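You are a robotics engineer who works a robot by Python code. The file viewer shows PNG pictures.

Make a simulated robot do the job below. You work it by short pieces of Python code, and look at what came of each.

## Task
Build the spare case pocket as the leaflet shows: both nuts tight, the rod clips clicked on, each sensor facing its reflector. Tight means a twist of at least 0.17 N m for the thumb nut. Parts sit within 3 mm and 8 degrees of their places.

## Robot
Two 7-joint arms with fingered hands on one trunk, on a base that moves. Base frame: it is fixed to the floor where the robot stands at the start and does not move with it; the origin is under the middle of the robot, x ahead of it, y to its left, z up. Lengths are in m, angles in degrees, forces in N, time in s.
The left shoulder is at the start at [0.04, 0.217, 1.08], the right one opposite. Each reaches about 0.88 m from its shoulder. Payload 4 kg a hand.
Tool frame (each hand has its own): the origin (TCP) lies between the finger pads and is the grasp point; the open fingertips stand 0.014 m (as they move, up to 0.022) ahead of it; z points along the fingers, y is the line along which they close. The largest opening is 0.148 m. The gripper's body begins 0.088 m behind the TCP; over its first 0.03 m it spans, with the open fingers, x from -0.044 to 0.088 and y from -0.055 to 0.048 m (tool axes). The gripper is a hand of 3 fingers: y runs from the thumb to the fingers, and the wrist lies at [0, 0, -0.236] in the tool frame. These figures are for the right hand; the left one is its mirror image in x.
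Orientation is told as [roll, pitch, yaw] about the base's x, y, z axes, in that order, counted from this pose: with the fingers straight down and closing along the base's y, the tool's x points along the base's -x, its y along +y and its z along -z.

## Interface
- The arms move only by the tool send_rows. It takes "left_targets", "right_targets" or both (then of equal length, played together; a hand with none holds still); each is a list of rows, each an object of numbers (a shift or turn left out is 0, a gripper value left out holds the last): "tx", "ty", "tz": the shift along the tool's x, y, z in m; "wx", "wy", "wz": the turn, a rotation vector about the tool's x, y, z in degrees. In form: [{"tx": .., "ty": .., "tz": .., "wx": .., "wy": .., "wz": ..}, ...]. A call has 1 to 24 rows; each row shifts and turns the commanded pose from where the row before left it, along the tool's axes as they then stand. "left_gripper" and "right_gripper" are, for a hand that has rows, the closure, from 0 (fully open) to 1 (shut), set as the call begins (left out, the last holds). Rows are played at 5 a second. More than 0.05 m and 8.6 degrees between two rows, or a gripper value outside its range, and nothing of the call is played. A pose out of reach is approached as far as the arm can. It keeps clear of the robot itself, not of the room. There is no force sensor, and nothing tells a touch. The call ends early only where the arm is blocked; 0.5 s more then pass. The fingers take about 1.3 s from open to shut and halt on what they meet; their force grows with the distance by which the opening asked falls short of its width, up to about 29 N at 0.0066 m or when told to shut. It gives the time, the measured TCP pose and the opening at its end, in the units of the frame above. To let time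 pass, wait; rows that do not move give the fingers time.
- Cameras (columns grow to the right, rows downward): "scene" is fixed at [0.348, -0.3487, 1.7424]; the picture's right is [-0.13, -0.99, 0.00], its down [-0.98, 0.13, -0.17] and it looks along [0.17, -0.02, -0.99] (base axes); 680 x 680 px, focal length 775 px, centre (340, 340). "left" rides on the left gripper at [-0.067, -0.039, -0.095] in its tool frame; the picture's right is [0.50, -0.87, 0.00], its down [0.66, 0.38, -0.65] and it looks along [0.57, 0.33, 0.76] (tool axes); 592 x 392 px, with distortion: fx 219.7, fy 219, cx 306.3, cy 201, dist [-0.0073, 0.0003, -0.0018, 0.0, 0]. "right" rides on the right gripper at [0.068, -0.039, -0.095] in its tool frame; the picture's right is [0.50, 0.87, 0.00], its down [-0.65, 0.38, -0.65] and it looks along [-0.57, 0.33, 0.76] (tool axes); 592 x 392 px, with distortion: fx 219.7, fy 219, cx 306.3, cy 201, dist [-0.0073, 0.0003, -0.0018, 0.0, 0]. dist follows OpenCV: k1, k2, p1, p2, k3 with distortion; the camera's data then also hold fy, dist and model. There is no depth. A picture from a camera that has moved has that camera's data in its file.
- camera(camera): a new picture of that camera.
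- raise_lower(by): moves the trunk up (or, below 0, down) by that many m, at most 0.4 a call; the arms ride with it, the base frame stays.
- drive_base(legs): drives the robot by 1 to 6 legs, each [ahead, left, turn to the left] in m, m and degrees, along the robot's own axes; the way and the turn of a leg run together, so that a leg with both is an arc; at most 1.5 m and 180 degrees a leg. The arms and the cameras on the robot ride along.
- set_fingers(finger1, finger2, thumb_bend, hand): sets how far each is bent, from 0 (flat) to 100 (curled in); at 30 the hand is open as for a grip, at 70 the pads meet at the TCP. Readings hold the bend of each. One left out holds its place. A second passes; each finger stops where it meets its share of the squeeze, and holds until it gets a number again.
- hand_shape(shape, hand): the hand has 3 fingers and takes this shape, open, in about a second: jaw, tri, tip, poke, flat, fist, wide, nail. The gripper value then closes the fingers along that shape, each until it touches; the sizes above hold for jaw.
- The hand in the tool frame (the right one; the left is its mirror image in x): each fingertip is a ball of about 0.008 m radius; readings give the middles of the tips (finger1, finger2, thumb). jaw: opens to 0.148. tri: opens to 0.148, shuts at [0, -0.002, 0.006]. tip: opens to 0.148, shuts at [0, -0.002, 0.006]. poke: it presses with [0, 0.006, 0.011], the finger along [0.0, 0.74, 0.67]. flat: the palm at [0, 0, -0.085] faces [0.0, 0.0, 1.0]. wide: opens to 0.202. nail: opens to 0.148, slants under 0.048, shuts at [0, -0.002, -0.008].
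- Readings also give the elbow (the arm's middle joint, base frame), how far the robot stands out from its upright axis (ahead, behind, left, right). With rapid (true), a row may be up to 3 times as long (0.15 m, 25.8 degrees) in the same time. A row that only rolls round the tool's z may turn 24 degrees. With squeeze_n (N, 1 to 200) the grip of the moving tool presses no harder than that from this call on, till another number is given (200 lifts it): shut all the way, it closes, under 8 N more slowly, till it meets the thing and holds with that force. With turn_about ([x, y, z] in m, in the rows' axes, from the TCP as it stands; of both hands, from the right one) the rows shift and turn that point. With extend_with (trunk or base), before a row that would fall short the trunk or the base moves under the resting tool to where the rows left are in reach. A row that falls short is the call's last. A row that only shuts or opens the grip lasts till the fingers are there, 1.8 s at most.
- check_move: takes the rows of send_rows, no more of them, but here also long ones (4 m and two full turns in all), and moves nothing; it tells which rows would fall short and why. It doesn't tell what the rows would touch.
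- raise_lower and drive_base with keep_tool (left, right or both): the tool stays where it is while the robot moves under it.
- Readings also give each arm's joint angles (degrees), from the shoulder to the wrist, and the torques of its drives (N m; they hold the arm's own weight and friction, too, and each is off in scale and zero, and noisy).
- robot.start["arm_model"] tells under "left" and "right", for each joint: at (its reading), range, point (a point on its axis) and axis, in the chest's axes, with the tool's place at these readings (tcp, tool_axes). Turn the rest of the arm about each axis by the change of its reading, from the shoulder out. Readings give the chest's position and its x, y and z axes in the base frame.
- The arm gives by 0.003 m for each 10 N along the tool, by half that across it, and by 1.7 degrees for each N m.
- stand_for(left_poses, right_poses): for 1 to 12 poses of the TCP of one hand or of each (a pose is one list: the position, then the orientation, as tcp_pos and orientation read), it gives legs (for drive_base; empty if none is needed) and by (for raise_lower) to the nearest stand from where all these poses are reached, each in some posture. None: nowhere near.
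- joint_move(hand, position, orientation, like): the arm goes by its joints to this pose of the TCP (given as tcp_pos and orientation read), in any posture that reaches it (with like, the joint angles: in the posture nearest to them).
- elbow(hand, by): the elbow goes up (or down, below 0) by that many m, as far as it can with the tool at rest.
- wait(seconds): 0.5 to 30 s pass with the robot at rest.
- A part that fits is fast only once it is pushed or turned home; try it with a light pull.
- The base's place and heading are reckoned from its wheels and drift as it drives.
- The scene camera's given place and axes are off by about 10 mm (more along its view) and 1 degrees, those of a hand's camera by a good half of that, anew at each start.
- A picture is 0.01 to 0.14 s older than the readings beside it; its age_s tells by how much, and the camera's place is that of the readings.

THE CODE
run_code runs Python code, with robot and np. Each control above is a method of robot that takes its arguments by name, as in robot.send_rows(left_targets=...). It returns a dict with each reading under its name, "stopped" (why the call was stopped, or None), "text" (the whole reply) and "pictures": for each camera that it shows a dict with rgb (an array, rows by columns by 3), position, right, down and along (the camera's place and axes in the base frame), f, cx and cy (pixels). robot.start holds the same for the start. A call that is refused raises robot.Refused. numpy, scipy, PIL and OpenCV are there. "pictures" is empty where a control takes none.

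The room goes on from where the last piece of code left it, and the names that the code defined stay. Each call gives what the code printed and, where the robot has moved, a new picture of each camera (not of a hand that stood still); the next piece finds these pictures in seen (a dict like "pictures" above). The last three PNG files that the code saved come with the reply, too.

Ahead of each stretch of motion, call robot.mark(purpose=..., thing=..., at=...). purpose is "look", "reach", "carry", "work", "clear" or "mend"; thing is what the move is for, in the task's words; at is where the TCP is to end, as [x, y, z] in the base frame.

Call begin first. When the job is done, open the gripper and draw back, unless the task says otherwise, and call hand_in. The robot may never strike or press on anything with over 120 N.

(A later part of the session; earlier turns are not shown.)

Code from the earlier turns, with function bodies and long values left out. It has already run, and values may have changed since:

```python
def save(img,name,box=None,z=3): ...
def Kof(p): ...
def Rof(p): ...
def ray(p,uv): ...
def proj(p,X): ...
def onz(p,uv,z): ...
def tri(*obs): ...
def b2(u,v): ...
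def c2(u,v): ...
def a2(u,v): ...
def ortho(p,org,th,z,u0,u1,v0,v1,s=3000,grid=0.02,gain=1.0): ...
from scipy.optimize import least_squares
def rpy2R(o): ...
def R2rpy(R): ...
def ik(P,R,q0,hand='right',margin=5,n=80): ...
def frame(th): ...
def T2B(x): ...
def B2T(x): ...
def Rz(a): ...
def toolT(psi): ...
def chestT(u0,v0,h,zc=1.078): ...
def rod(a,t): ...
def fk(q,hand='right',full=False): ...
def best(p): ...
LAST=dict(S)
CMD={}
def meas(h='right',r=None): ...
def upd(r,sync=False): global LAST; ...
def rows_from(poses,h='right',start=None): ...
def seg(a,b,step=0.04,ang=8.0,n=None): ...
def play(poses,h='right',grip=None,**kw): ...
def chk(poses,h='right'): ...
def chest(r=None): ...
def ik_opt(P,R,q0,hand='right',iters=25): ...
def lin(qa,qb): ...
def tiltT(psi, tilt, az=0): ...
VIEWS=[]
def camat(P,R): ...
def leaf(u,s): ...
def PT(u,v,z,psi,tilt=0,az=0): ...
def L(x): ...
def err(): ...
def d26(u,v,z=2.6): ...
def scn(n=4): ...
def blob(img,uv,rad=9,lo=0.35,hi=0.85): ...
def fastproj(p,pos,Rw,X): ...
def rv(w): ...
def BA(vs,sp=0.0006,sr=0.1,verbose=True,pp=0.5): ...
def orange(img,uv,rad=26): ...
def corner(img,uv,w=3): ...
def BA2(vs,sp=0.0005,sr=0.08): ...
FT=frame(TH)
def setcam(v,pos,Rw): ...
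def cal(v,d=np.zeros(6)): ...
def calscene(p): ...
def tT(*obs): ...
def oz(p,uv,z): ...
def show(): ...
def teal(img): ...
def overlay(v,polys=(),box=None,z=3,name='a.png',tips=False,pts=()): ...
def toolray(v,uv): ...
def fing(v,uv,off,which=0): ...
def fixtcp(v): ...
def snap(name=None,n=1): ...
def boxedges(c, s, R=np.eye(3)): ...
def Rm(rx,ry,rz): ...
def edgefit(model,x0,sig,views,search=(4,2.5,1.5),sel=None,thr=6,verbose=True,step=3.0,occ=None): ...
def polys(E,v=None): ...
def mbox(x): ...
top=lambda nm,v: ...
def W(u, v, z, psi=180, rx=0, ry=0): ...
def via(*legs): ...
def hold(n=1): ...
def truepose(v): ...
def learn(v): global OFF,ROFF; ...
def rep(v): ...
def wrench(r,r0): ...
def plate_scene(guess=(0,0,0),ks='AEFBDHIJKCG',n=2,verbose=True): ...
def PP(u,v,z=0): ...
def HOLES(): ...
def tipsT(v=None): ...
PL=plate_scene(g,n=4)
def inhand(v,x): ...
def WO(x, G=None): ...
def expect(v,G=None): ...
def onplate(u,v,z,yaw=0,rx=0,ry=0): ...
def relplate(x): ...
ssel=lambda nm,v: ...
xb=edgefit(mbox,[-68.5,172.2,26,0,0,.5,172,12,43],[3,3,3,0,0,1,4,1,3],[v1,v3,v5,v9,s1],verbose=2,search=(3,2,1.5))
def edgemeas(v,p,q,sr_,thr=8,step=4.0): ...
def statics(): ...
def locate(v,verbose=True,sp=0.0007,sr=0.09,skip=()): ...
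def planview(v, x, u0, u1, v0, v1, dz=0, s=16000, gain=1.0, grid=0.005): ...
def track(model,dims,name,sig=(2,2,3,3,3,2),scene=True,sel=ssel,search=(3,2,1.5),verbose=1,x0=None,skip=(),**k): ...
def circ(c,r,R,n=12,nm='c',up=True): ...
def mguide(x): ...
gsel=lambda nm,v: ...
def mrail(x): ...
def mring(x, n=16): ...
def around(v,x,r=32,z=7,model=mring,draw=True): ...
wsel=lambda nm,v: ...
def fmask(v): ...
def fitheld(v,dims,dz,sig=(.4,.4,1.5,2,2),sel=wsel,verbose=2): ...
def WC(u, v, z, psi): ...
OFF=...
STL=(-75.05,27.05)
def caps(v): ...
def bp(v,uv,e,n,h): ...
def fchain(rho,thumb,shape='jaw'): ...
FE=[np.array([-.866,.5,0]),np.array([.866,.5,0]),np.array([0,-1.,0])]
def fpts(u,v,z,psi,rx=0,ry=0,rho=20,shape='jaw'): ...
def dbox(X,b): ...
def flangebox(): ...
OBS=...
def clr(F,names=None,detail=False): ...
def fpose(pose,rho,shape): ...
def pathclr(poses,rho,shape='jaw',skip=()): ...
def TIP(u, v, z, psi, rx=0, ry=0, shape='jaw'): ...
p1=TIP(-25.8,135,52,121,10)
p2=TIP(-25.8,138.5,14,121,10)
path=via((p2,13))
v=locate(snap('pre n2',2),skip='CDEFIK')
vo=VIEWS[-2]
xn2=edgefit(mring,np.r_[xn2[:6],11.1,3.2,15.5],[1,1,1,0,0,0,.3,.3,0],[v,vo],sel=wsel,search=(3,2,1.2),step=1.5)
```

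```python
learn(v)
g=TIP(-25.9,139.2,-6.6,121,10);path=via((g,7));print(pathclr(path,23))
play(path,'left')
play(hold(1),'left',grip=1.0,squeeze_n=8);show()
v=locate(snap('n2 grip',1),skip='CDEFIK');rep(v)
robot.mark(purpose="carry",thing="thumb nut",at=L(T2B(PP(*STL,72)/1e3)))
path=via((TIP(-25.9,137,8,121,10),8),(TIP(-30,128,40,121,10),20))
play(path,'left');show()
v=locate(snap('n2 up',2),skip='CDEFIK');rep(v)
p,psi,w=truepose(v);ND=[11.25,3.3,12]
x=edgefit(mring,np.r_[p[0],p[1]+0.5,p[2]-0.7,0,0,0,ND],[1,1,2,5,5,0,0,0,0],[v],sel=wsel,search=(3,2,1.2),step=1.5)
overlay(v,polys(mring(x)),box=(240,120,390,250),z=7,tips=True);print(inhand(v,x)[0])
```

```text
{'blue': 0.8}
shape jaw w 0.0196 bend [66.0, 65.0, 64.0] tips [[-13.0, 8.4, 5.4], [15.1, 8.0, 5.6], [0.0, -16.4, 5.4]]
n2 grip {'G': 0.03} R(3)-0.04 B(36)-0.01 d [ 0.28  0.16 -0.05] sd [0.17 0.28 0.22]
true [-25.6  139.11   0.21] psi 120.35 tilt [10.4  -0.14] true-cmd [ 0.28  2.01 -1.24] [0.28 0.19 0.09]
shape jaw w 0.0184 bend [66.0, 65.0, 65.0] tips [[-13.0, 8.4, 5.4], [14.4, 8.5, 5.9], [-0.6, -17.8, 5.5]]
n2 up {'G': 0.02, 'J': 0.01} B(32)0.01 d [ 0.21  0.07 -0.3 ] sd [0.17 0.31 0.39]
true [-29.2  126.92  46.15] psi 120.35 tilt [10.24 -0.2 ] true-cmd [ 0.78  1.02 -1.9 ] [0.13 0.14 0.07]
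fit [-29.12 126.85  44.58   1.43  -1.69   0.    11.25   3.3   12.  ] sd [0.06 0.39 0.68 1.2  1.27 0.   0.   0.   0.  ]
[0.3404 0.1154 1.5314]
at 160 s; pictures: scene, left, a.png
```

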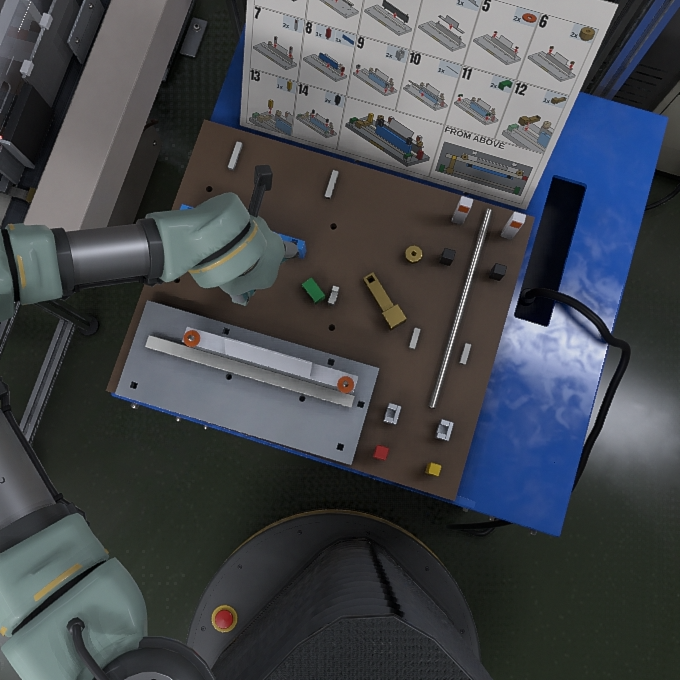

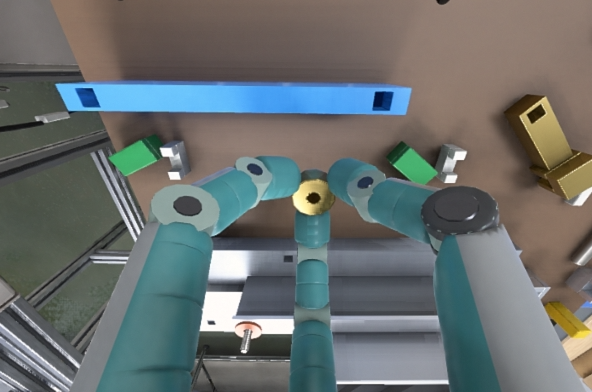

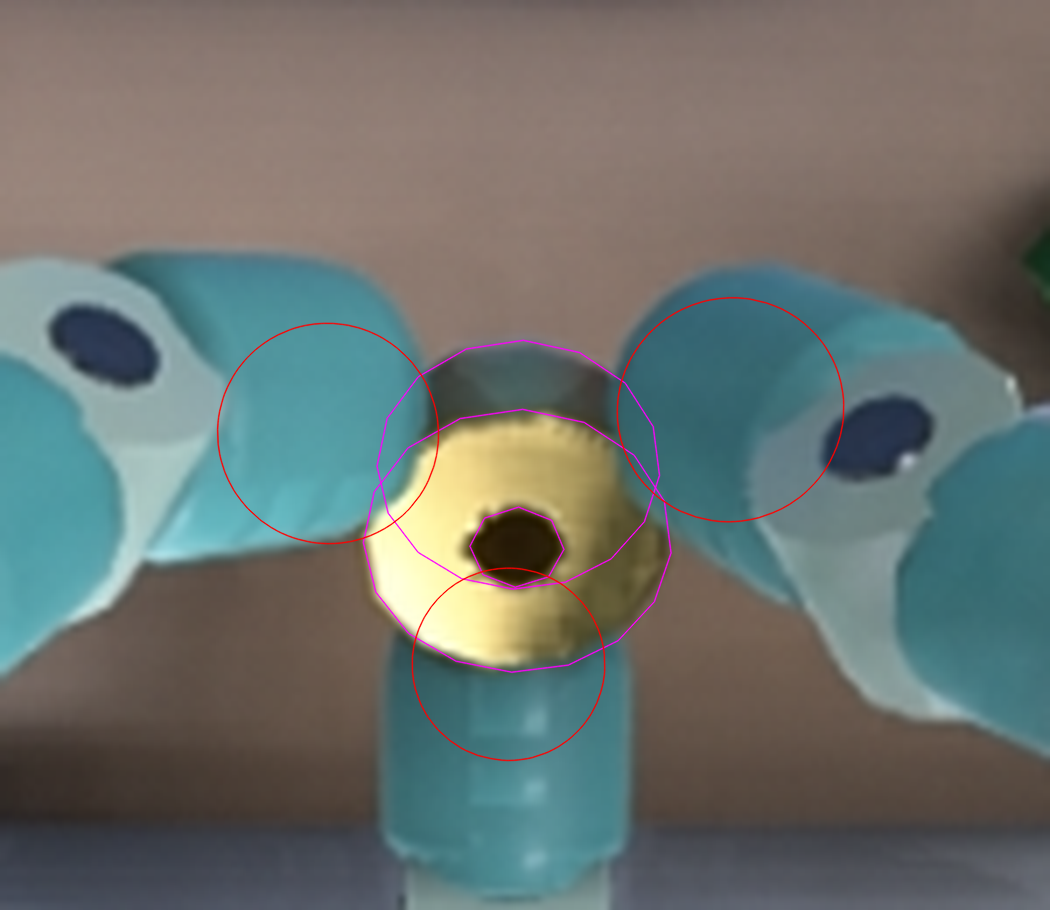

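```python
vg=VIEWS[-2];p,psi,w=truepose(vg)
xg=edgefit(mring,np.r_[p[0],p[1]+0.5,p[2]-1.5,0,0,0,ND],[1,1,2,5,5,0,0,0,0],[vg],sel=wsel,search=(3,2,1.2),step=1.5)
print(inhand(vg,xg)[0])
x=edgefit(mring,np.r_[x[:3],0,0,0,ND],[1,1,1,.7,.7,0,0,0,0],[v],search=(2,1.2),step=1.5)
GRIP=inhand(v,x);learn(v);print(GRIP[0])
# yaw 0 of the nut <-> psi 120.35
def NP(st,z,yaw):return WO(np.r_[PP(*st,z),0,0,yaw])
for y0 in (55,60,65,70,75):
    print(y0,[clr(fpose(NP(STL,z,y0),17,'jaw'),['flange'],True) for z in (76,62)])
for y0 in (-100,-110,-120,-130):
    print(y0,[clr(fpose(NP(STL,z,y0),17,'jaw'),['flange'],True) for z in (76,62)])
path=via((WO([-50,95,88,0,0,20]),40),(WO([-78,45,94,0,0,48]),40),(NP(STL,83,60),25));print(pathclr(path,17),len(path),chk(path,'left'))
```

```text
fit [-25.17 138.22  -3.04   4.19   4.59   0.    11.25   3.3   12.  ] sd [0.05 0.3  0.51 0.8  0.78 0.   0.   0.   0.  ]
[1.479  0.3842 3.0394]
fit [-29.08 126.54  44.06   0.44  -0.2    0.    11.25   3.3   12.  ] sd [0.04 0.17 0.31 0.41 0.56 0.   0.   0.   0.  ]
[0.7022 0.2853 1.9862]
55 [{'flange': [53.6, 21.1, 35.0]}, {'flange': [53.1, 17.6, 34.6]}]
60 [{'flange': [53.3, 18.5, 37.0]}, {'flange': [52.6, 14.7, 37.1]}]
65 [{'flange': [52.8, 15.7, 38.9]}, {'flange': [52.0, 11.9, 39.4]}]
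70 [{'flange': [52.2, 12.8, 40.8]}, {'flange': [51.3, 9.0, 41.6]}]
75 [{'flange': [51.5, 10.0, 42.5]}, {'flange': [50.6, 6.0, 43.7]}]
-100 [{'flange': [20.0, 51.4, 34.0]}, {'flange': [20.1, 51.5, 32.1]}]
-110 [{'flange': [14.6, 50.7, 37.0]}, {'flange': [13.8, 50.9, 35.1]}]
-120 [{'flange': [9.5, 49.6, 39.9]}, {'flange': [7.6, 50.0, 38.1]}]
-130 [{'flange': [5.8, 48.1, 42.7]}, {'flange': [1.9, 48.7, 41.0]}]
{'flange': 13.3, 'dark': 24.7, 'guide': 20.9} 9 every row is in reach
left fingertips at the last pose, as now bent (base frame): [[0.531, -0.172, 0.817], [0.519, -0.197, 0.813], [0.548, -0.195, 0.817]]
at 160 s; pictures: scene
```

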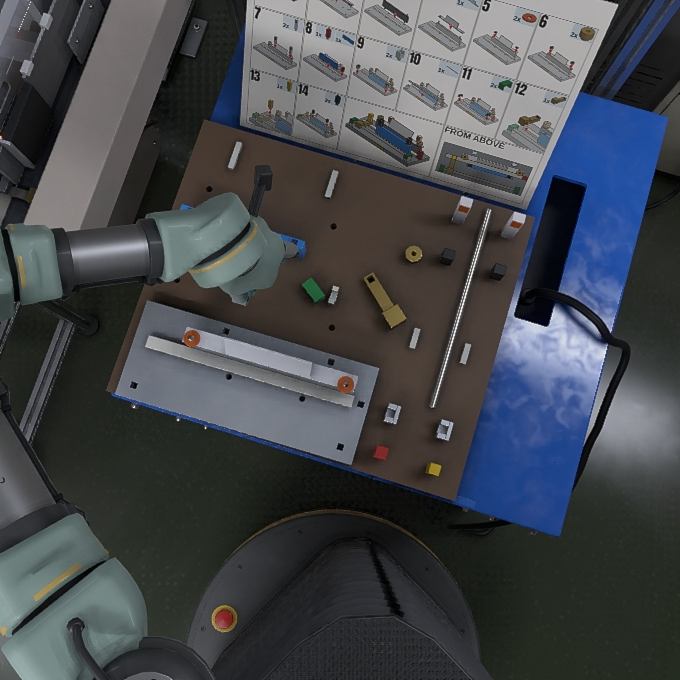

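```python
path=via((WO([-50,95,88,0,0,22]),40),(WO([-80,45,96,0,0,55]),30),(NP(STL,84,75),16));print(pathclr(path,17),len(path))
play(path,'left');show()
v=locate(snap('n2 over',2),skip='CDEFIK');rep(v)
xe=expect(v);print('expect',relplate(xe))
x=edgefit(mring,np.r_[xe,ND],[1,1,.5,1,1,0,0,0,0],[v],search=(2,1.2),step=1.5);print(relplate(x))
st=[[PP(*STL,50),PP(*STL,64)]]
overlay(v,polys(mring(x))+st+polys(circ(PP(*STL,49.8),10.4,np.eye(3),16,'w')),box=(240,100,390,250),z=7);print(LAST['left_joint angles'],LAST['left_joint torques'])
```

```text
{'flange': 9.6, 'guide': 21.8} 10
shape jaw w 0.0184 bend [66.0, 65.0, 65.0] tips [[-13.0, 8.4, 5.4], [14.4, 8.5, 5.9], [-0.6, -17.8, 5.5]]
n2 over {'H': 0.08, 'J': 0.03, 't3': 0.08, 't4': 0.42} R(10)-0.03 B(62)0.01 L(29)-0.01 d [0.16 0.18 0.7 ] sd [0.11 0.15 0.13]
true [-75.94   9.91  86.48] psi 195.44 tilt [2.5  9.31] true-cmd [ 0.52  1.97 -1.51] [ 0.1  -0.03  0.12]
expect [-75.28  28.    84.39  -0.17  -0.02  73.74]
fit [-75.69   9.8   84.66   0.6   -0.28  75.05  11.25   3.3   12.  ] sd [0.16 0.05 0.28 0.45 0.64 0.   0.   0.   0.  ]
[-75.46  27.89  84.66   0.6   -0.28  73.74]
[81.5, 97.9, -103.9, 132.4, -140.2, 96.1, 52.4] [4.98, -0.35, 1.4, 1.78, -0.01, -0.09, 0.32]
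at 163 s; pictures: scene, left, a.png
```

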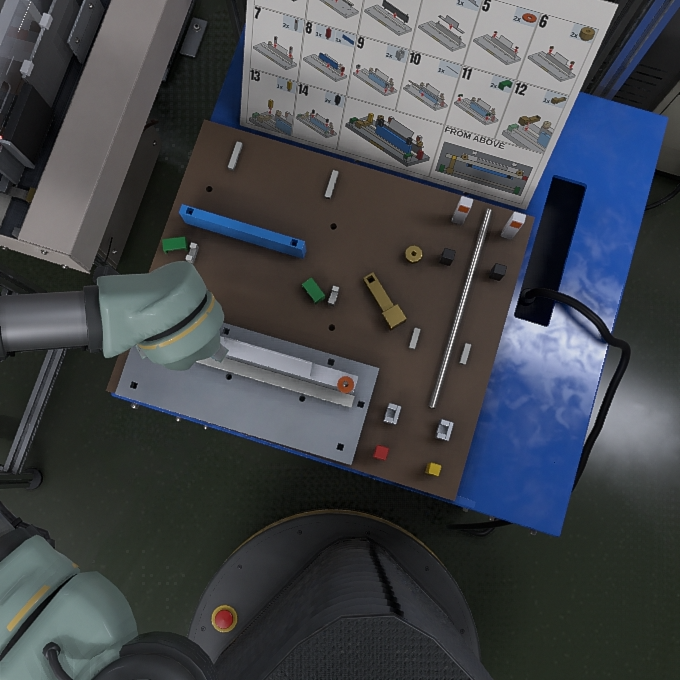

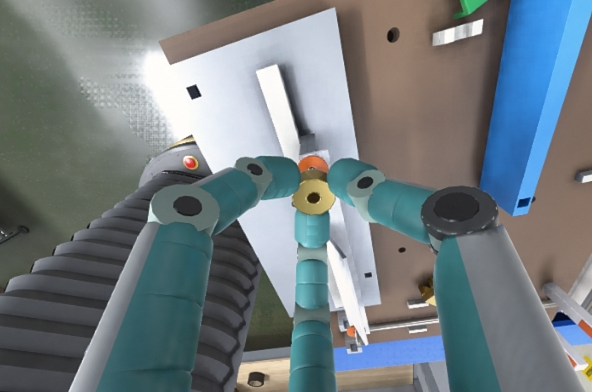

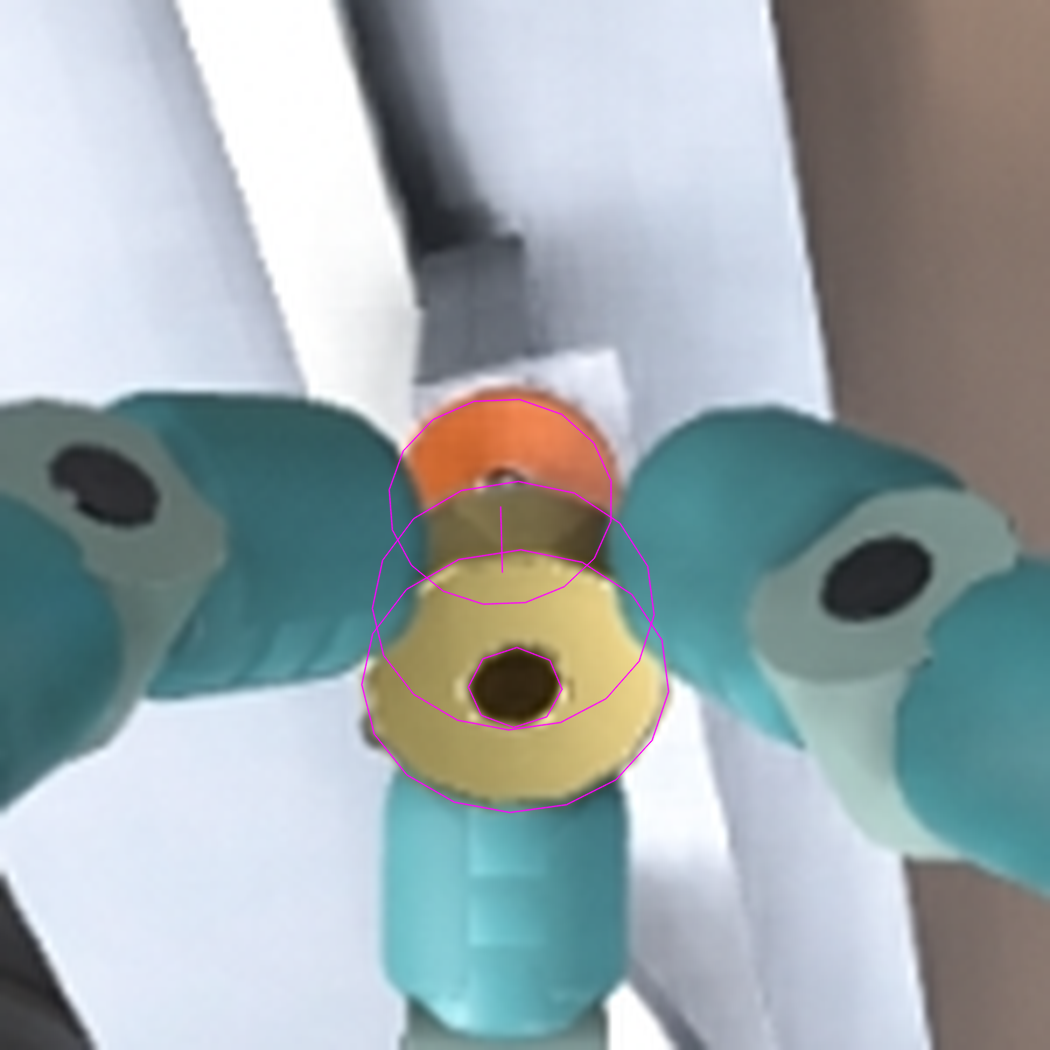

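```python
learn(v);GRIP=inhand(v,np.r_[x[:3],0.3,-0.15,75]);print(GRIP[0])
def nutstate(name,n=1,sig=(1,1,.7,1,1),show_=True,sk='CDEFIK'):
    v=locate(snap(name,n),skip=sk,verbose=False);rep(v);xe=expect(v)
    x=edgefit(mring,np.r_[xe,ND],list(sig)+[0]*4,[v],search=(2.5,1.2),step=1.5,verbose=0);print('expect',relplate(xe),'\nnut   ',relplate(x),'tq',LAST['left_joint torques'])
    if show_:overlay(v,polys(mring(x)),box=(240,110,390,250),z=6)
    return v,x
play(via((NP(STL,79,75),5)),'left');T0=LAST['left_joint torques']
v,x=nutstate('n2 near')
learn(v)
play(via((NP(STL,73,75),2)),'left')
v,x=nutstate('n2 on');print(wrench(LAST,T0))
```

```text
[0.4676 0.3242 1.7489]
true [-75.49   8.17  81.16] psi 195.35 tilt [2.46 9.31] true-cmd [ 0.56  1.05 -1.17] [0.27 0.23 0.03]
expect [-75.05  26.13  79.34   0.3   -0.09  73.6 ] 
nut    [-75.04  25.6   79.27   0.64  -1.68  73.6 ] tq [4.7, -0.65, 1.14, 1.98, -0.13, -0.18, 0.24]
true [-75.59   8.95  74.69] psi 195.41 tilt [2.   8.66] true-cmd [ 0.48  0.9  -1.3 ] [-0.02 -0.16 -0.03]
expect [-75.11  26.9   72.88  -0.45   0.17  73.62] 
nut    [-75.03  26.68  72.41   0.    -0.59  73.62] tq [4.68, 0.37, 1.11, 1.38, -0.14, -0.12, 0.2]
(array([-2.4, -0.1,  1.4]), array([-0.02,  1.02, -0.03, -0.6 , -0.01,  0.06, -0.04]))
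at 164 s; pictures: scene, left, a.png
```

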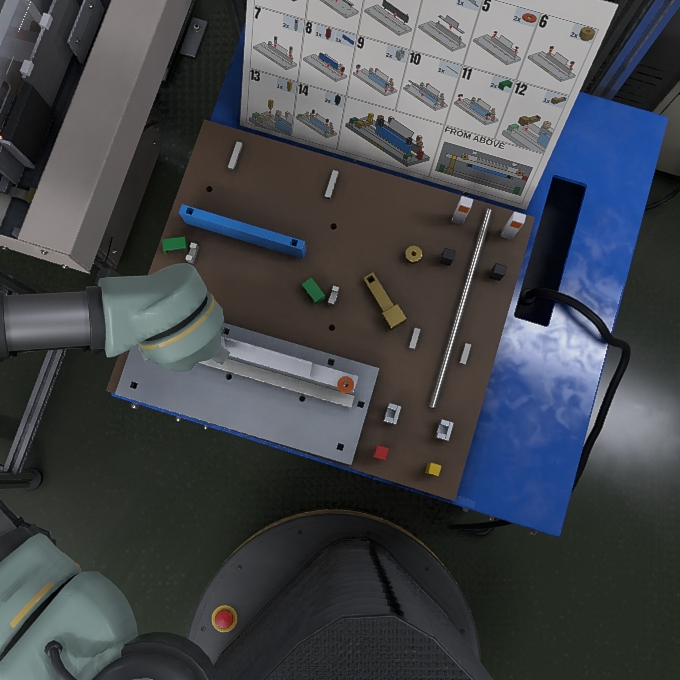

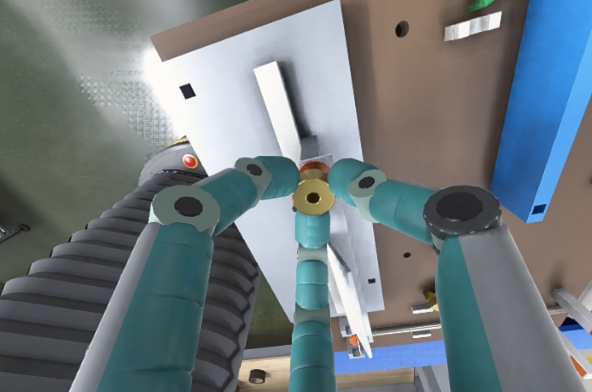

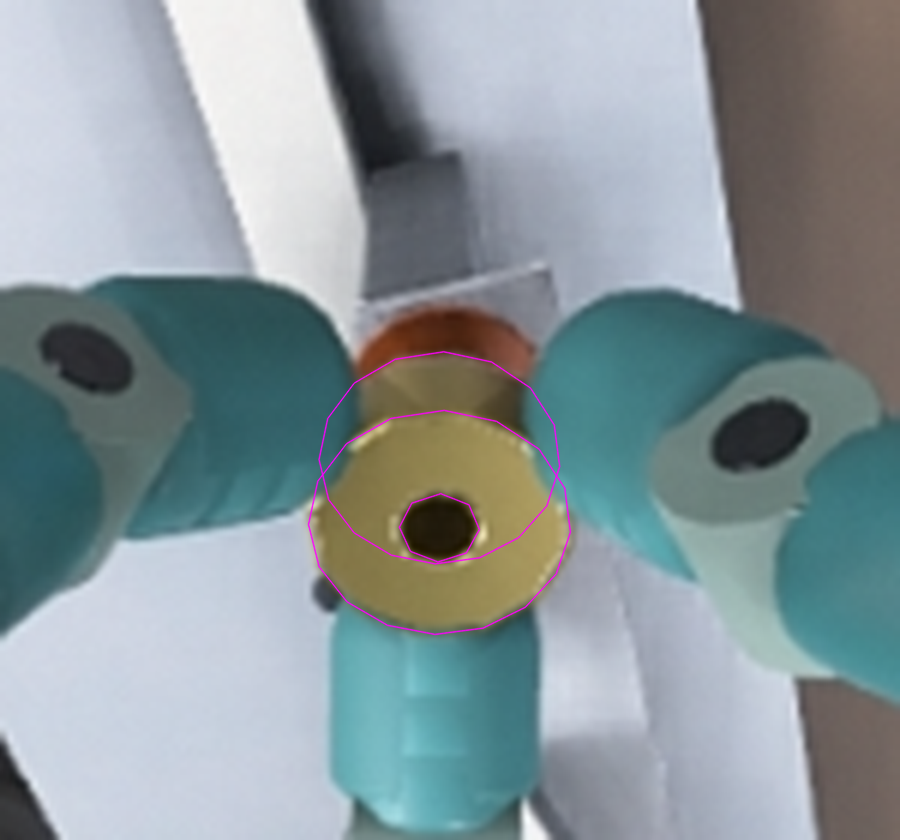

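```python
play(via((NP(STL,68.5,75),1.5)),'left')
v,x=nutstate('n2 on2');print(wrench(LAST,T0));show()
```

```text
true [-75.24   9.15  70.54] psi 195.42 tilt [2.14 8.66] true-cmd [ 0.84  1.1  -0.95] [ 0.12 -0.16 -0.03]
expect [-74.75  27.1   68.73  -0.41   0.04  73.63] 
nut    [-74.46  26.98  68.48  -0.57   0.55  73.63] tq [4.53, 1.06, 0.82, 1.8, -0.13, 0.06, 0.19]
(array([-3.1, -1.7,  3.4]), array([-0.17,  1.71, -0.32, -0.18,  0.  ,  0.24, -0.05]))
shape jaw w 0.0195 bend [66.0, 65.0, 64.0] tips [[-13.4, 7.9, 5.7], [15.0, 8.3, 4.3], [-0.3, -16.8, 4.8]]
at 166 s; pictures: scene, left, a.png
```

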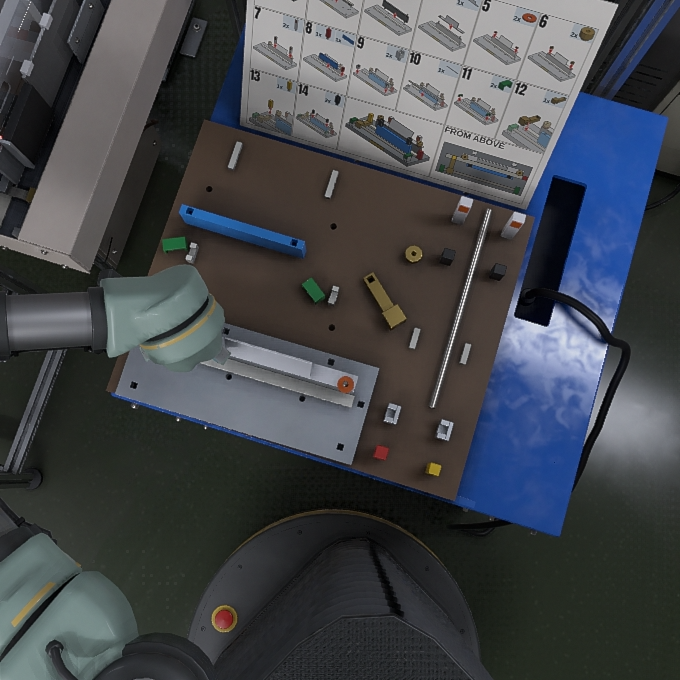

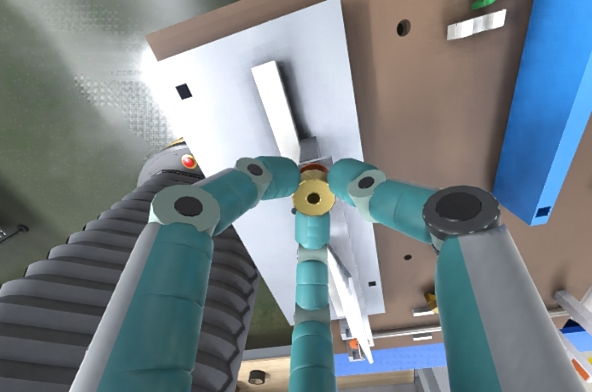

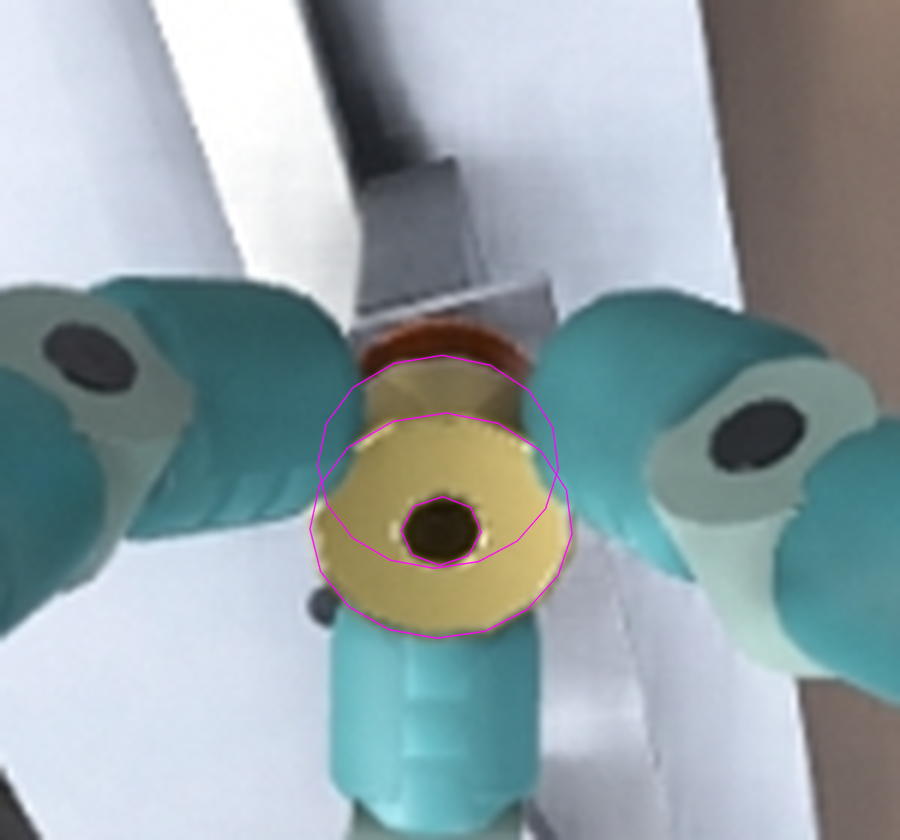

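```python
play(via((NP(STL,67,75),1.5)),'left')
v,x=nutstate('n2 on3');print(wrench(LAST,T0));show()
```

```text
true [-75.26   9.3   70.1 ] psi 195.44 tilt [2.14 8.66] true-cmd [0.81 1.26 0.11] [ 0.12 -0.16 -0.01]
expect [-74.78  27.25  68.29  -0.42   0.04  73.65] 
nut    [-74.43  27.02  68.41  -0.65   0.53  73.65] tq [4.41, 0.44, -0.15, 1.01, -0.1, -0.19, 0.19]
(array([-2.8,  0.2, -2.2]), array([-0.29,  1.09, -1.29, -0.97,  0.03, -0.01, -0.05]))
shape jaw w 0.0195 bend [66.0, 66.0, 65.0] tips [[-13.4, 7.9, 5.7], [15.0, 8.3, 4.3], [0.3, -16.4, 5.4]]
at 166 s; pictures: scene, a.png
```

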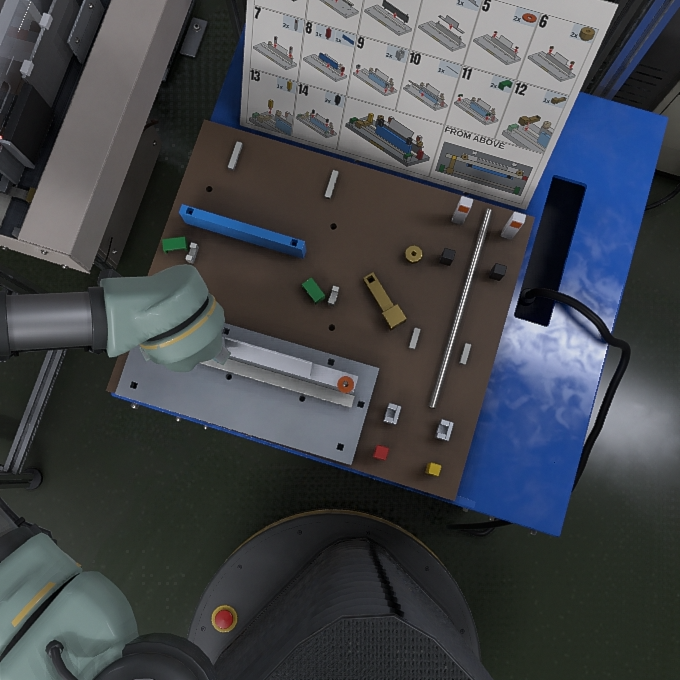

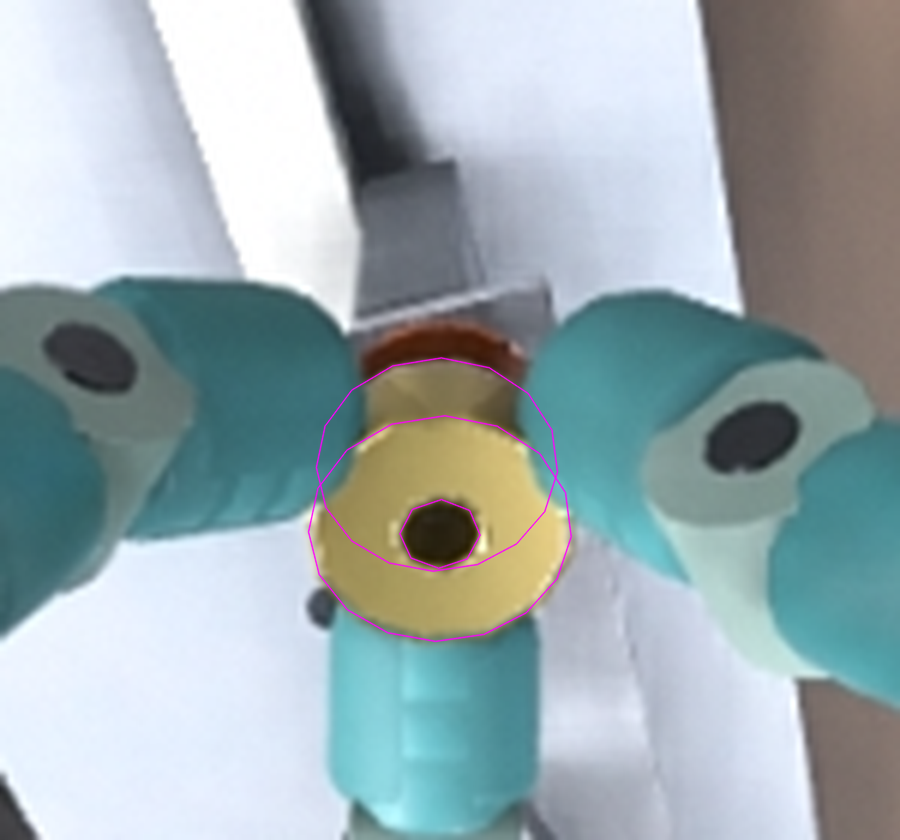

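```python
robot.mark(purpose="work",thing="thumb nut",at=L(NP(STL,66.7,-120)[0]))
path=[NP((-74.8,27.05),z,y) for z,y in zip(np.linspace(67,66.7,25)[1:],np.linspace(75,-120,25)[1:])]
print(pathclr(path,17),chk(path,'left'))
play(path,'left')
v,x=nutstate('n2 s1');print(wrench(LAST,T0));show();print(LAST['left_joint angles'])
```

```text
{'flange': 4.4, 'dark': 8.2, 'guide': 4.3} every row is in reach
left fingertips at the last pose, as now bent (base frame): [[0.532, -0.206, 0.8], [0.544, -0.18, 0.797], [0.516, -0.183, 0.801]]
true [-75.58   8.87  69.48] psi 0.39 tilt [-4.75 -8.17] true-cmd [-0.23  1.12 -0.21] [ 0.07  0.21 -0.03]
expect [ -75.58   27.13   67.66    0.12   -0.16 -121.37] 
nut    [ -75.73   27.44   68.51   -1.23   -0.67 -121.37] tq [3.71, 5.74, 0.85, 0.97, 0.43, 0.04, 0.15]
(array([-9.8, -5.3, 12.4]), array([-0.99,  6.39, -0.29, -1.01,  0.56,  0.22, -0.09]))
shape jaw w 0.0195 bend [66.0, 65.0, 65.0] tips [[-13.9, 9.3, 5.7], [15.0, 8.3, 4.3], [0.3, -16.4, 5.4]]
[61.9, 101.7, -91.3, 119.2, -108.8, 70.2, -156.1]
at 172 s; pictures: scene, left, a.png
```

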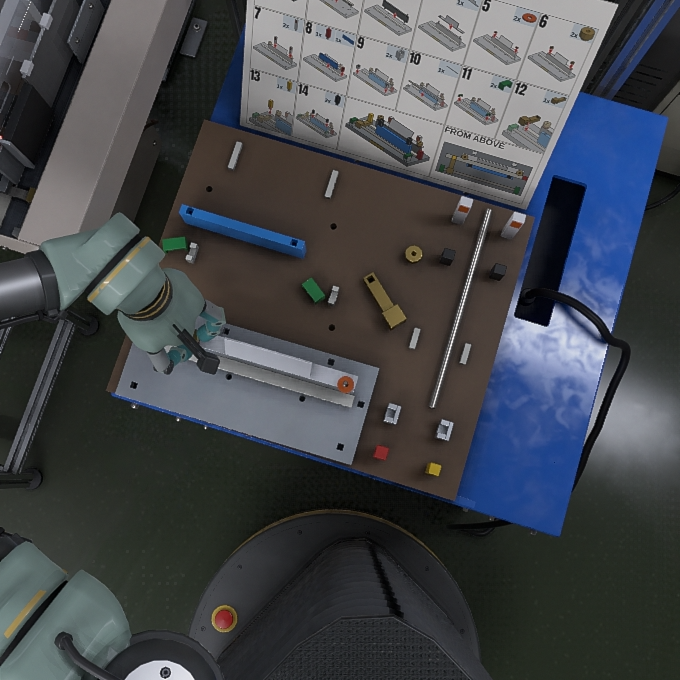

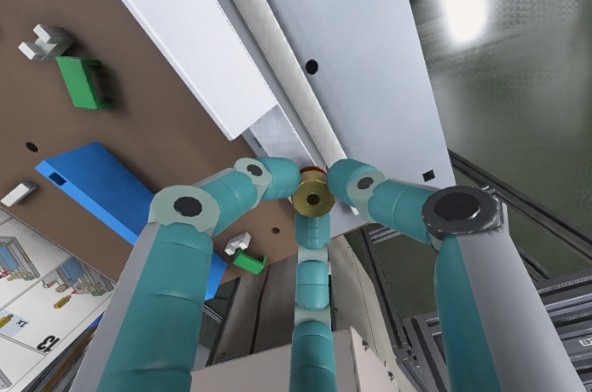

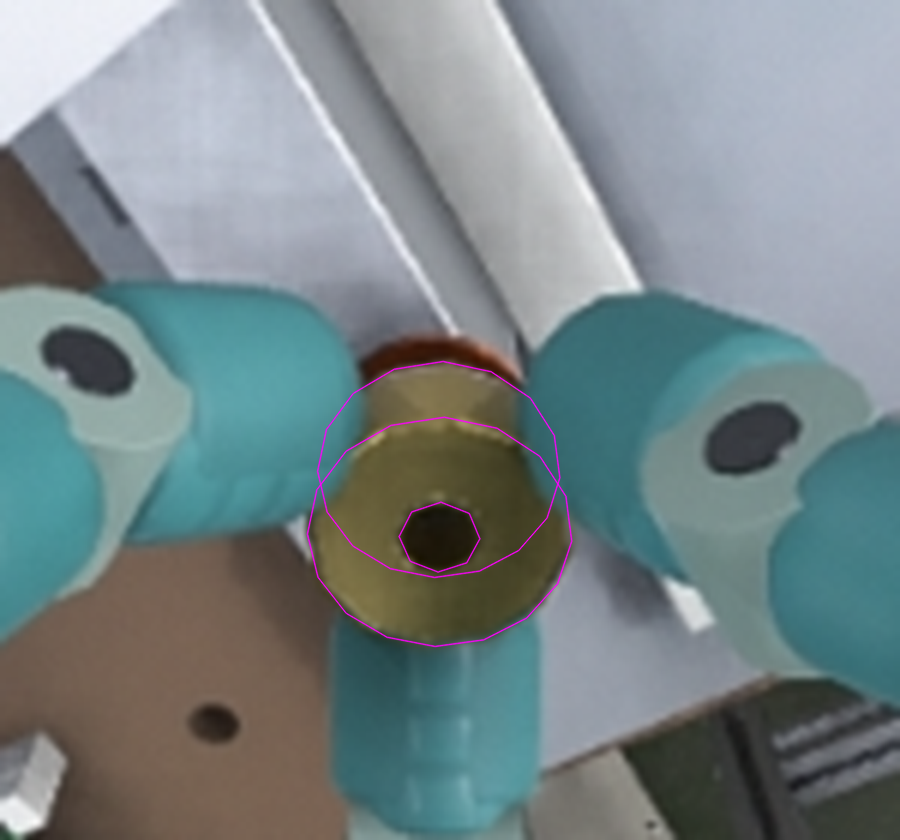

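```python
OFF=np.array([0.3,1.1,-1.4]);ROFF=np.array([0.05,0.0,0.0])
def SP(st,z,psi):return W(*PP(*st,z),psi)
play(hold(2),'left',grip=0.80,squeeze_n=200);show()
path=via((SP(STL,77,5),6),(SP(STL,77,195),10,23.9));print(pathclr(path,23),len(path))
play(path,'left');show()
def nutfree(name,st,z0,n=2,sk='CDEFIK',z=6):
    v=locate(snap(name,n),skip=sk,verbose=False);rep(v)
    x=edgefit(mring,np.r_[PP(*st,z0),0,0,0,ND],[.5,.5,2,0,0,0,0,0,0],[v],search=(2.5,1.2),step=1.5,verbose=1);print('nut',relplate(x),'tq',LAST['left_joint torques'])
    overlay(v,polys(mring(x)),box=(240,110,390,250),z=z);return v,x
v,x=nutfree('n2 f1',STL,68)
```

```text
shape jaw w 0.0297 bend [62.0, 62.0, 62.0] tips [[-19.4, 11.4, 5.2], [19.6, 10.6, 5.7], [-0.4, -22.1, 6.1]]
{'flange': -2.9, 'dark': 11.8, 'guide': 7.6} 10
shape jaw w 0.0305 bend [62.0, 62.0, 62.0] tips [[-20.0, 12.3, 5.7], [20.4, 12.4, 5.5], [-0.4, -22.1, 6.1]]
true [-74.59  10.99  77.12] psi 230.43 tilt [-0.2   0.02] true-cmd [ 0.97  3.12 -1.28] [-0.14  0.1  35.43]
fit [-74.29   9.31  68.03   0.     0.     0.    11.25   3.3   12.  ] sd [0.15 0.06 0.22 0.   0.   0.   0.   0.   0.  ]
nut [-74.06  27.36  68.03   0.     0.    -1.31] tq [10.06, 10.38, -3.24, 0.59, 0.35, -0.17, 0.2]
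at 177 s; pictures: scene, left, a.png
```

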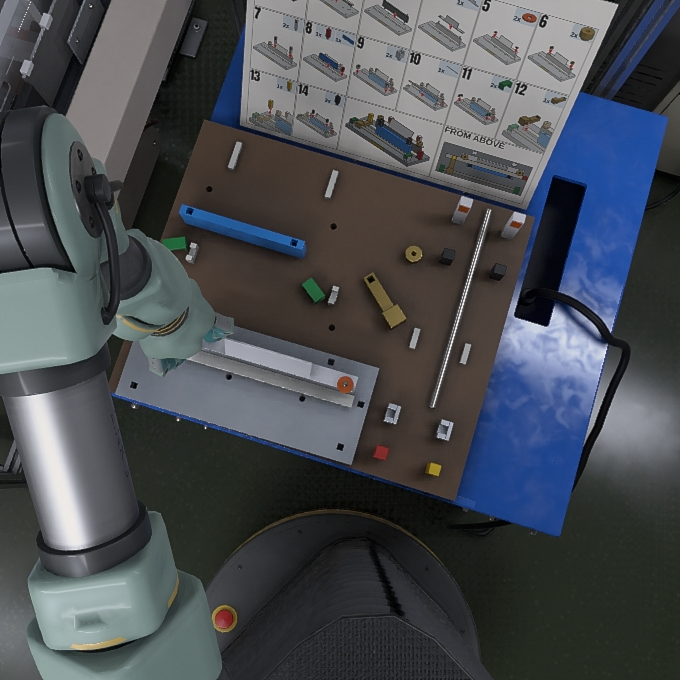

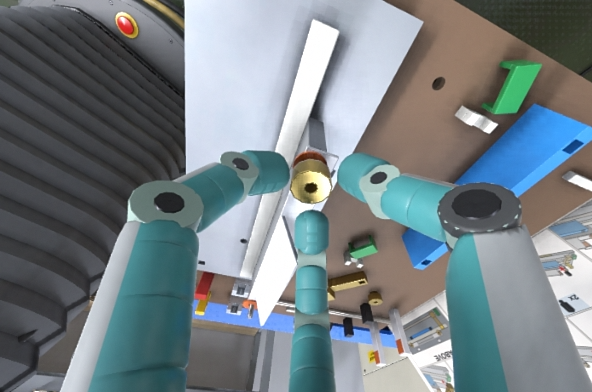

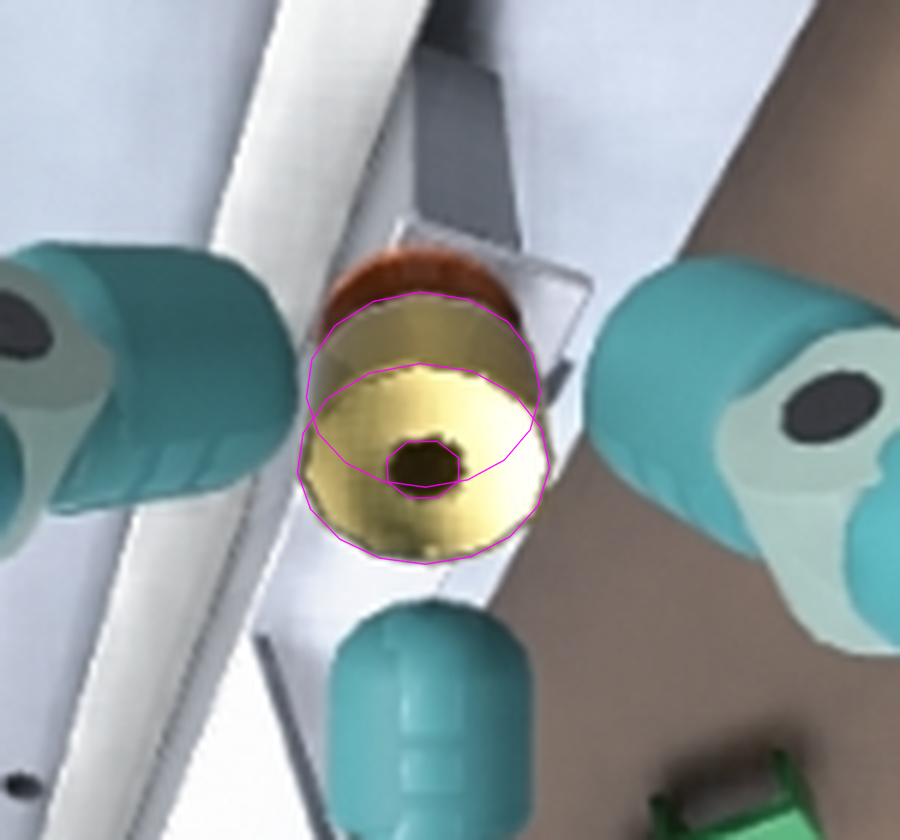

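```python
print(LAST['text']);print(LAST['stopped'])
print((B2T(np.array(LAST['left_elbow']))*1e3).round(0))
print(PL,plate_scene(PL,n=3))
```

```text
time: 177.2
left_tcp_pos: [0.5317, -0.19, 0.8142]
left_orientation: [0.2, -0.3, 115.2]
left_width: 0.0305
left_shape: jaw
left_bend: [62.0, 62.0, 62.0]
left_fingertips: [[-0.02, 0.0123, 0.0057], [0.0204, 0.0124, 0.0055], [-0.0004, -0.0221, 0.0061]]
left_joint angles: [-41.0, 137.5, -36.8, 126.6, -163.6, 3.3, -173.8]
left_joint torques: [10.06, 10.38, -3.24, 0.59, 0.35, -0.17, 0.2]
left_elbow: [0.5143, -0.1841, 1.3301]
left hand out of reach, approached as far as the arm can: row 9 (row 9: joint 5, 7 at its end (1 is at the shoulder); short by 0.002 m and 14.0 degrees)
right_tcp_pos: [-0.3722, -0.7764, 1.0672]
right_orientation: [0.5, 0.4, 163.1]
right_width: 0.1479
right_shape: jaw
right_bend: [30.0, 30.0, 30.0]
right_fingertips: [[0.0714, 0.0408, 0.0058], [-0.0708, 0.0408, 0.0065], [0.0001, -0.0823, 0.0067]]
right_joint angles: [97.0, 27.6, 62.8, 111.6, 19.5, 142.5, 35.1]
right_joint torques: [10.35, -1.49, -6.51, -1.16, -0.07, 0.03, 0.1]
right_elbow: [-0.1171, -0.8169, 1.2061]
left joints allow a turn about the tool's z of: [0.0, -360.0]
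trunk travel left (down, up): [-0.321, 0.184]
robot x, y, heading: [0.0011, -0.2887, -52.7]
stands out: [0.423, 0.276, 0.563, 0.674]
chest position: [0.0006, -0.2936, 1.1527]
chest axes: [[0.6031, -0.7977, -0.0031], [0.7977, 0.6031, -0.0001], [0.002, -0.0024, 1.0]]
None
[-73.  -9. 594.]
plate [  0.43 -16.38   1.31] n 8 res 2.81
[  0.3824 -16.3554   1.3081] [  0.4263 -16.3763   1.3128]
at 177 s; pictures: none, as the robot has not moved
```

```python
print(robot.check_move(left_targets=[dict(tx=0.0)])['text'])
P,R=meas('left');print((P+np.array(LAST['left_fingertips'])@R.T).round(3))
P2,R2=CMD['left'];print((P2+np.array(LAST['left_fingertips'])@R2.T).round(3))
print(robot.check_move(left_targets=[dict(tz=-0.008)]+[dict(wz=-23.2)]*14)['text'])
for z in (80,82,84,86):print(z,[min(clr(fpts(*PP(*STL,z),psi,rho=23),['flange'],True)['flange'][i] for psi in range(0,360,3)) for i in range(3)])
```

```text
every row is in reach
left fingertips at the last pose, as now bent (base frame): [[0.514, -0.177, 0.808], [0.53, -0.214, 0.808], [0.552, -0.181, 0.808]]
[[ 0.512 -0.177  0.809]
 [ 0.529 -0.214  0.809]
 [ 0.551 -0.18   0.808]]
[[ 0.522 -0.167  0.809]
 [ 0.514 -0.207  0.809]
 [ 0.552 -0.193  0.808]]
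every row is in reach
left fingertips at the last pose, as now bent (base frame): [[0.525, -0.169, 0.816], [0.517, -0.208, 0.816], [0.554, -0.194, 0.816]]
80 [-1.7, -1.7, 5.4]
82 [-0.4, -0.4, 6.4]
84 [1.1, 1.1, 7.4]
86 [2.6, 2.6, 8.4]
at 177 s; pictures: scene
```

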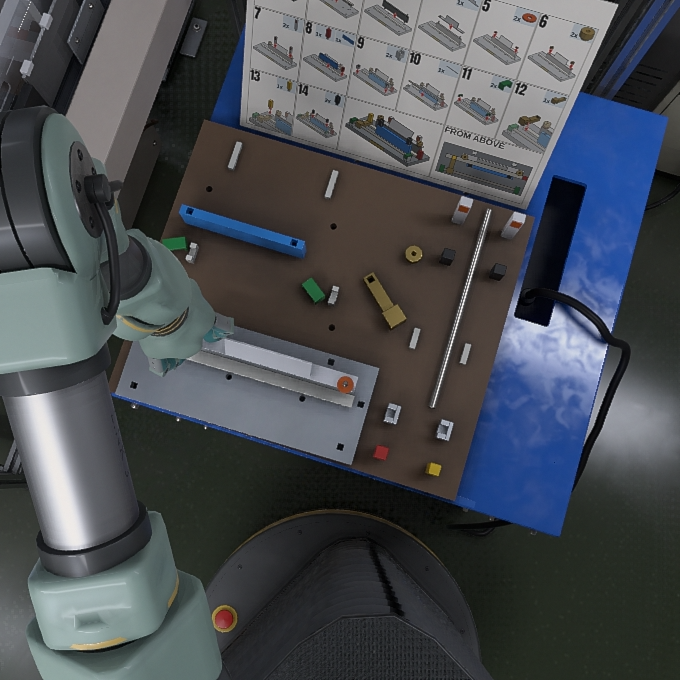

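```python
import re,json
def getcmd(verbose=True):
    rng=np.random.default_rng(0);obs=[];P,R=meas('left');tips=np.array(LAST['left_fingertips'])
    for i in range(14):
        t=np.r_[rng.uniform(-.07,.07,2),rng.uniform(-.1,.1)];w=rng.uniform(-12,12,3)*(i%2)
        tx=robot.check_move(left_targets=[dict(tx=t[0],ty=t[1],tz=t[2],wx=w[0],wy=w[1],wz=w[2])])['text']
        if 'every row is in reach' in tx:obs.append((t,rv(np.radians(w)),np.array(json.loads(tx.split('(base frame): ')[1].split('\n')[0]))))
    def res(x):
        Rc=rv(x[3:6])@R;T=tips+x[6:].reshape(3,3)
        return np.concatenate([((P+x[:3]+Rc@t+T@(Rc@w).T-o)/0.0003).ravel() for t,w,o in obs]+[x[6:]/0.0006])
    o=least_squares(res,np.zeros(15),x_scale=1e-3)
    if verbose:print(len(obs),'cmd-meas',(o.x[:3]@FT*1e3).round(2),np.degrees(o.x[3:6]@FT).round(2),'rms',np.sqrt(np.mean(o.fun**2)).round(2))
    return P+o.x[:3],rv(o.x[3:6])@R
CMD['left']=getcmd()
def play(poses,h='left',grip=None,**kw):
    for i in range(0,len(poses),24):
        ch=poses[i:i+24];a={h+'_targets':rows_from(ch,h)}
        if grip is not None:a[h+'_gripper']=float(grip)
        r=upd(robot.send_rows(**a,**kw));CMD[h]=ch[-1]
        if r.get('stopped') or 'out of reach' in r['text']:
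            print(r['text']);CMD[h]=getcmd();raise RuntimeError('move ended early')
    return r
def safe(path,rho,shape='jaw',skip=(),lim=0.5):
    c=pathclr(path,rho,shape,skip);t=[chk(path,'left').split('\n')[0]] if len(path)<=24 else []
    print('clear',c,'rows',len(path),t)
    assert all(d>=lim for d in c.values()),'too close'
    assert all(x=='every row is in reach' for x in t),chk(path,'left')
    return path
def roll(p,psi0,psi1,step=23.9):
    n=int(np.ceil(abs(psi1-psi0)/step));return [W(*p,a) for a in np.linspace(psi0,psi1,n+1)[1:]]
print(truepose({'true':CMD['left']}))
```

```text
6 cmd-meas [-0.    0.78 -0.23] [0.03 0.11 0.17] rms 0.69
(array([-75.374 ,  10.2855,  78.0413]), np.float64(230.57935833104582), array([-0.3275,  0.1484]))
at 177 s; pictures: scene
```

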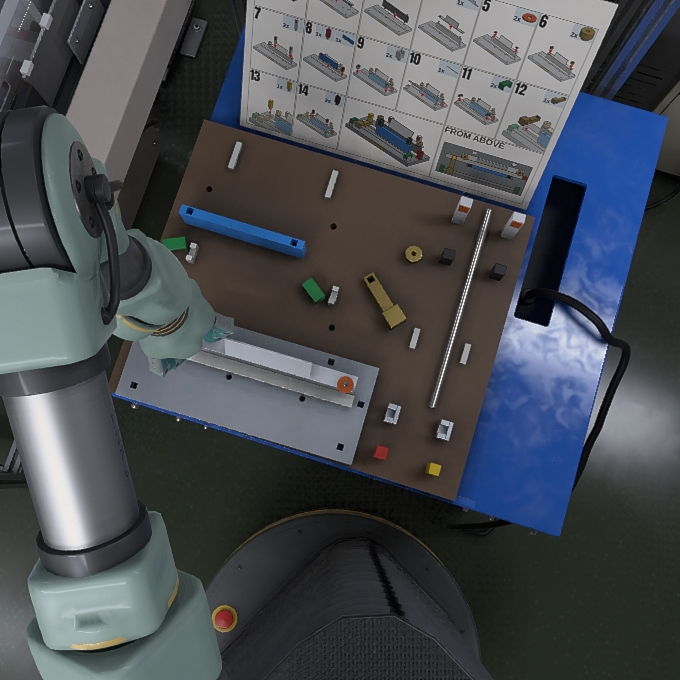

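```python
OFF=np.array([0.6,1.0,-1.2]);ROFF=np.zeros(3)
robot.mark(purpose="mend",thing="thumb nut",at=L(SP(STL,88,195)[0]))
path=via((SP(STL,88,-127),11))+roll(PP(*STL,88),-127,195)
play(safe(path,23));print(LAST['left_joint angles'],(B2T(np.array(LAST['left_elbow']))*1e3).round(0),LAST['chest position'])
v,x=nutfree('n2 f2',STL,68)
```

```text
clear {'flange': 0.7, 'dark': 22.1, 'guide': 18.1} rows 16 ['every row is in reach']
[2.3, 110.8, -43.6, 127.8, -111.5, 52.5, 61.1] [-231. -118.  526.] [-0.0004, -0.295, 1.1482]
true [-74.38   8.97  88.5 ] psi 195.03 tilt [-0.06 -0.12] true-cmd [ 1.48  1.   -0.7 ] [-0.06 -0.12  0.03]
fit [-74.95   9.04  69.04   0.     0.     0.    11.25   3.3   12.  ] sd [0.15 0.05 0.23 0.   0.   0.   0.   0.   0.  ]
nut [-74.74  27.11  69.04   0.     0.    -1.31] tq [7.22, 16.53, 0.45, 0.51, 0.07, -0.05, 0.2]
at 181 s; pictures: scene, left, a.png
```

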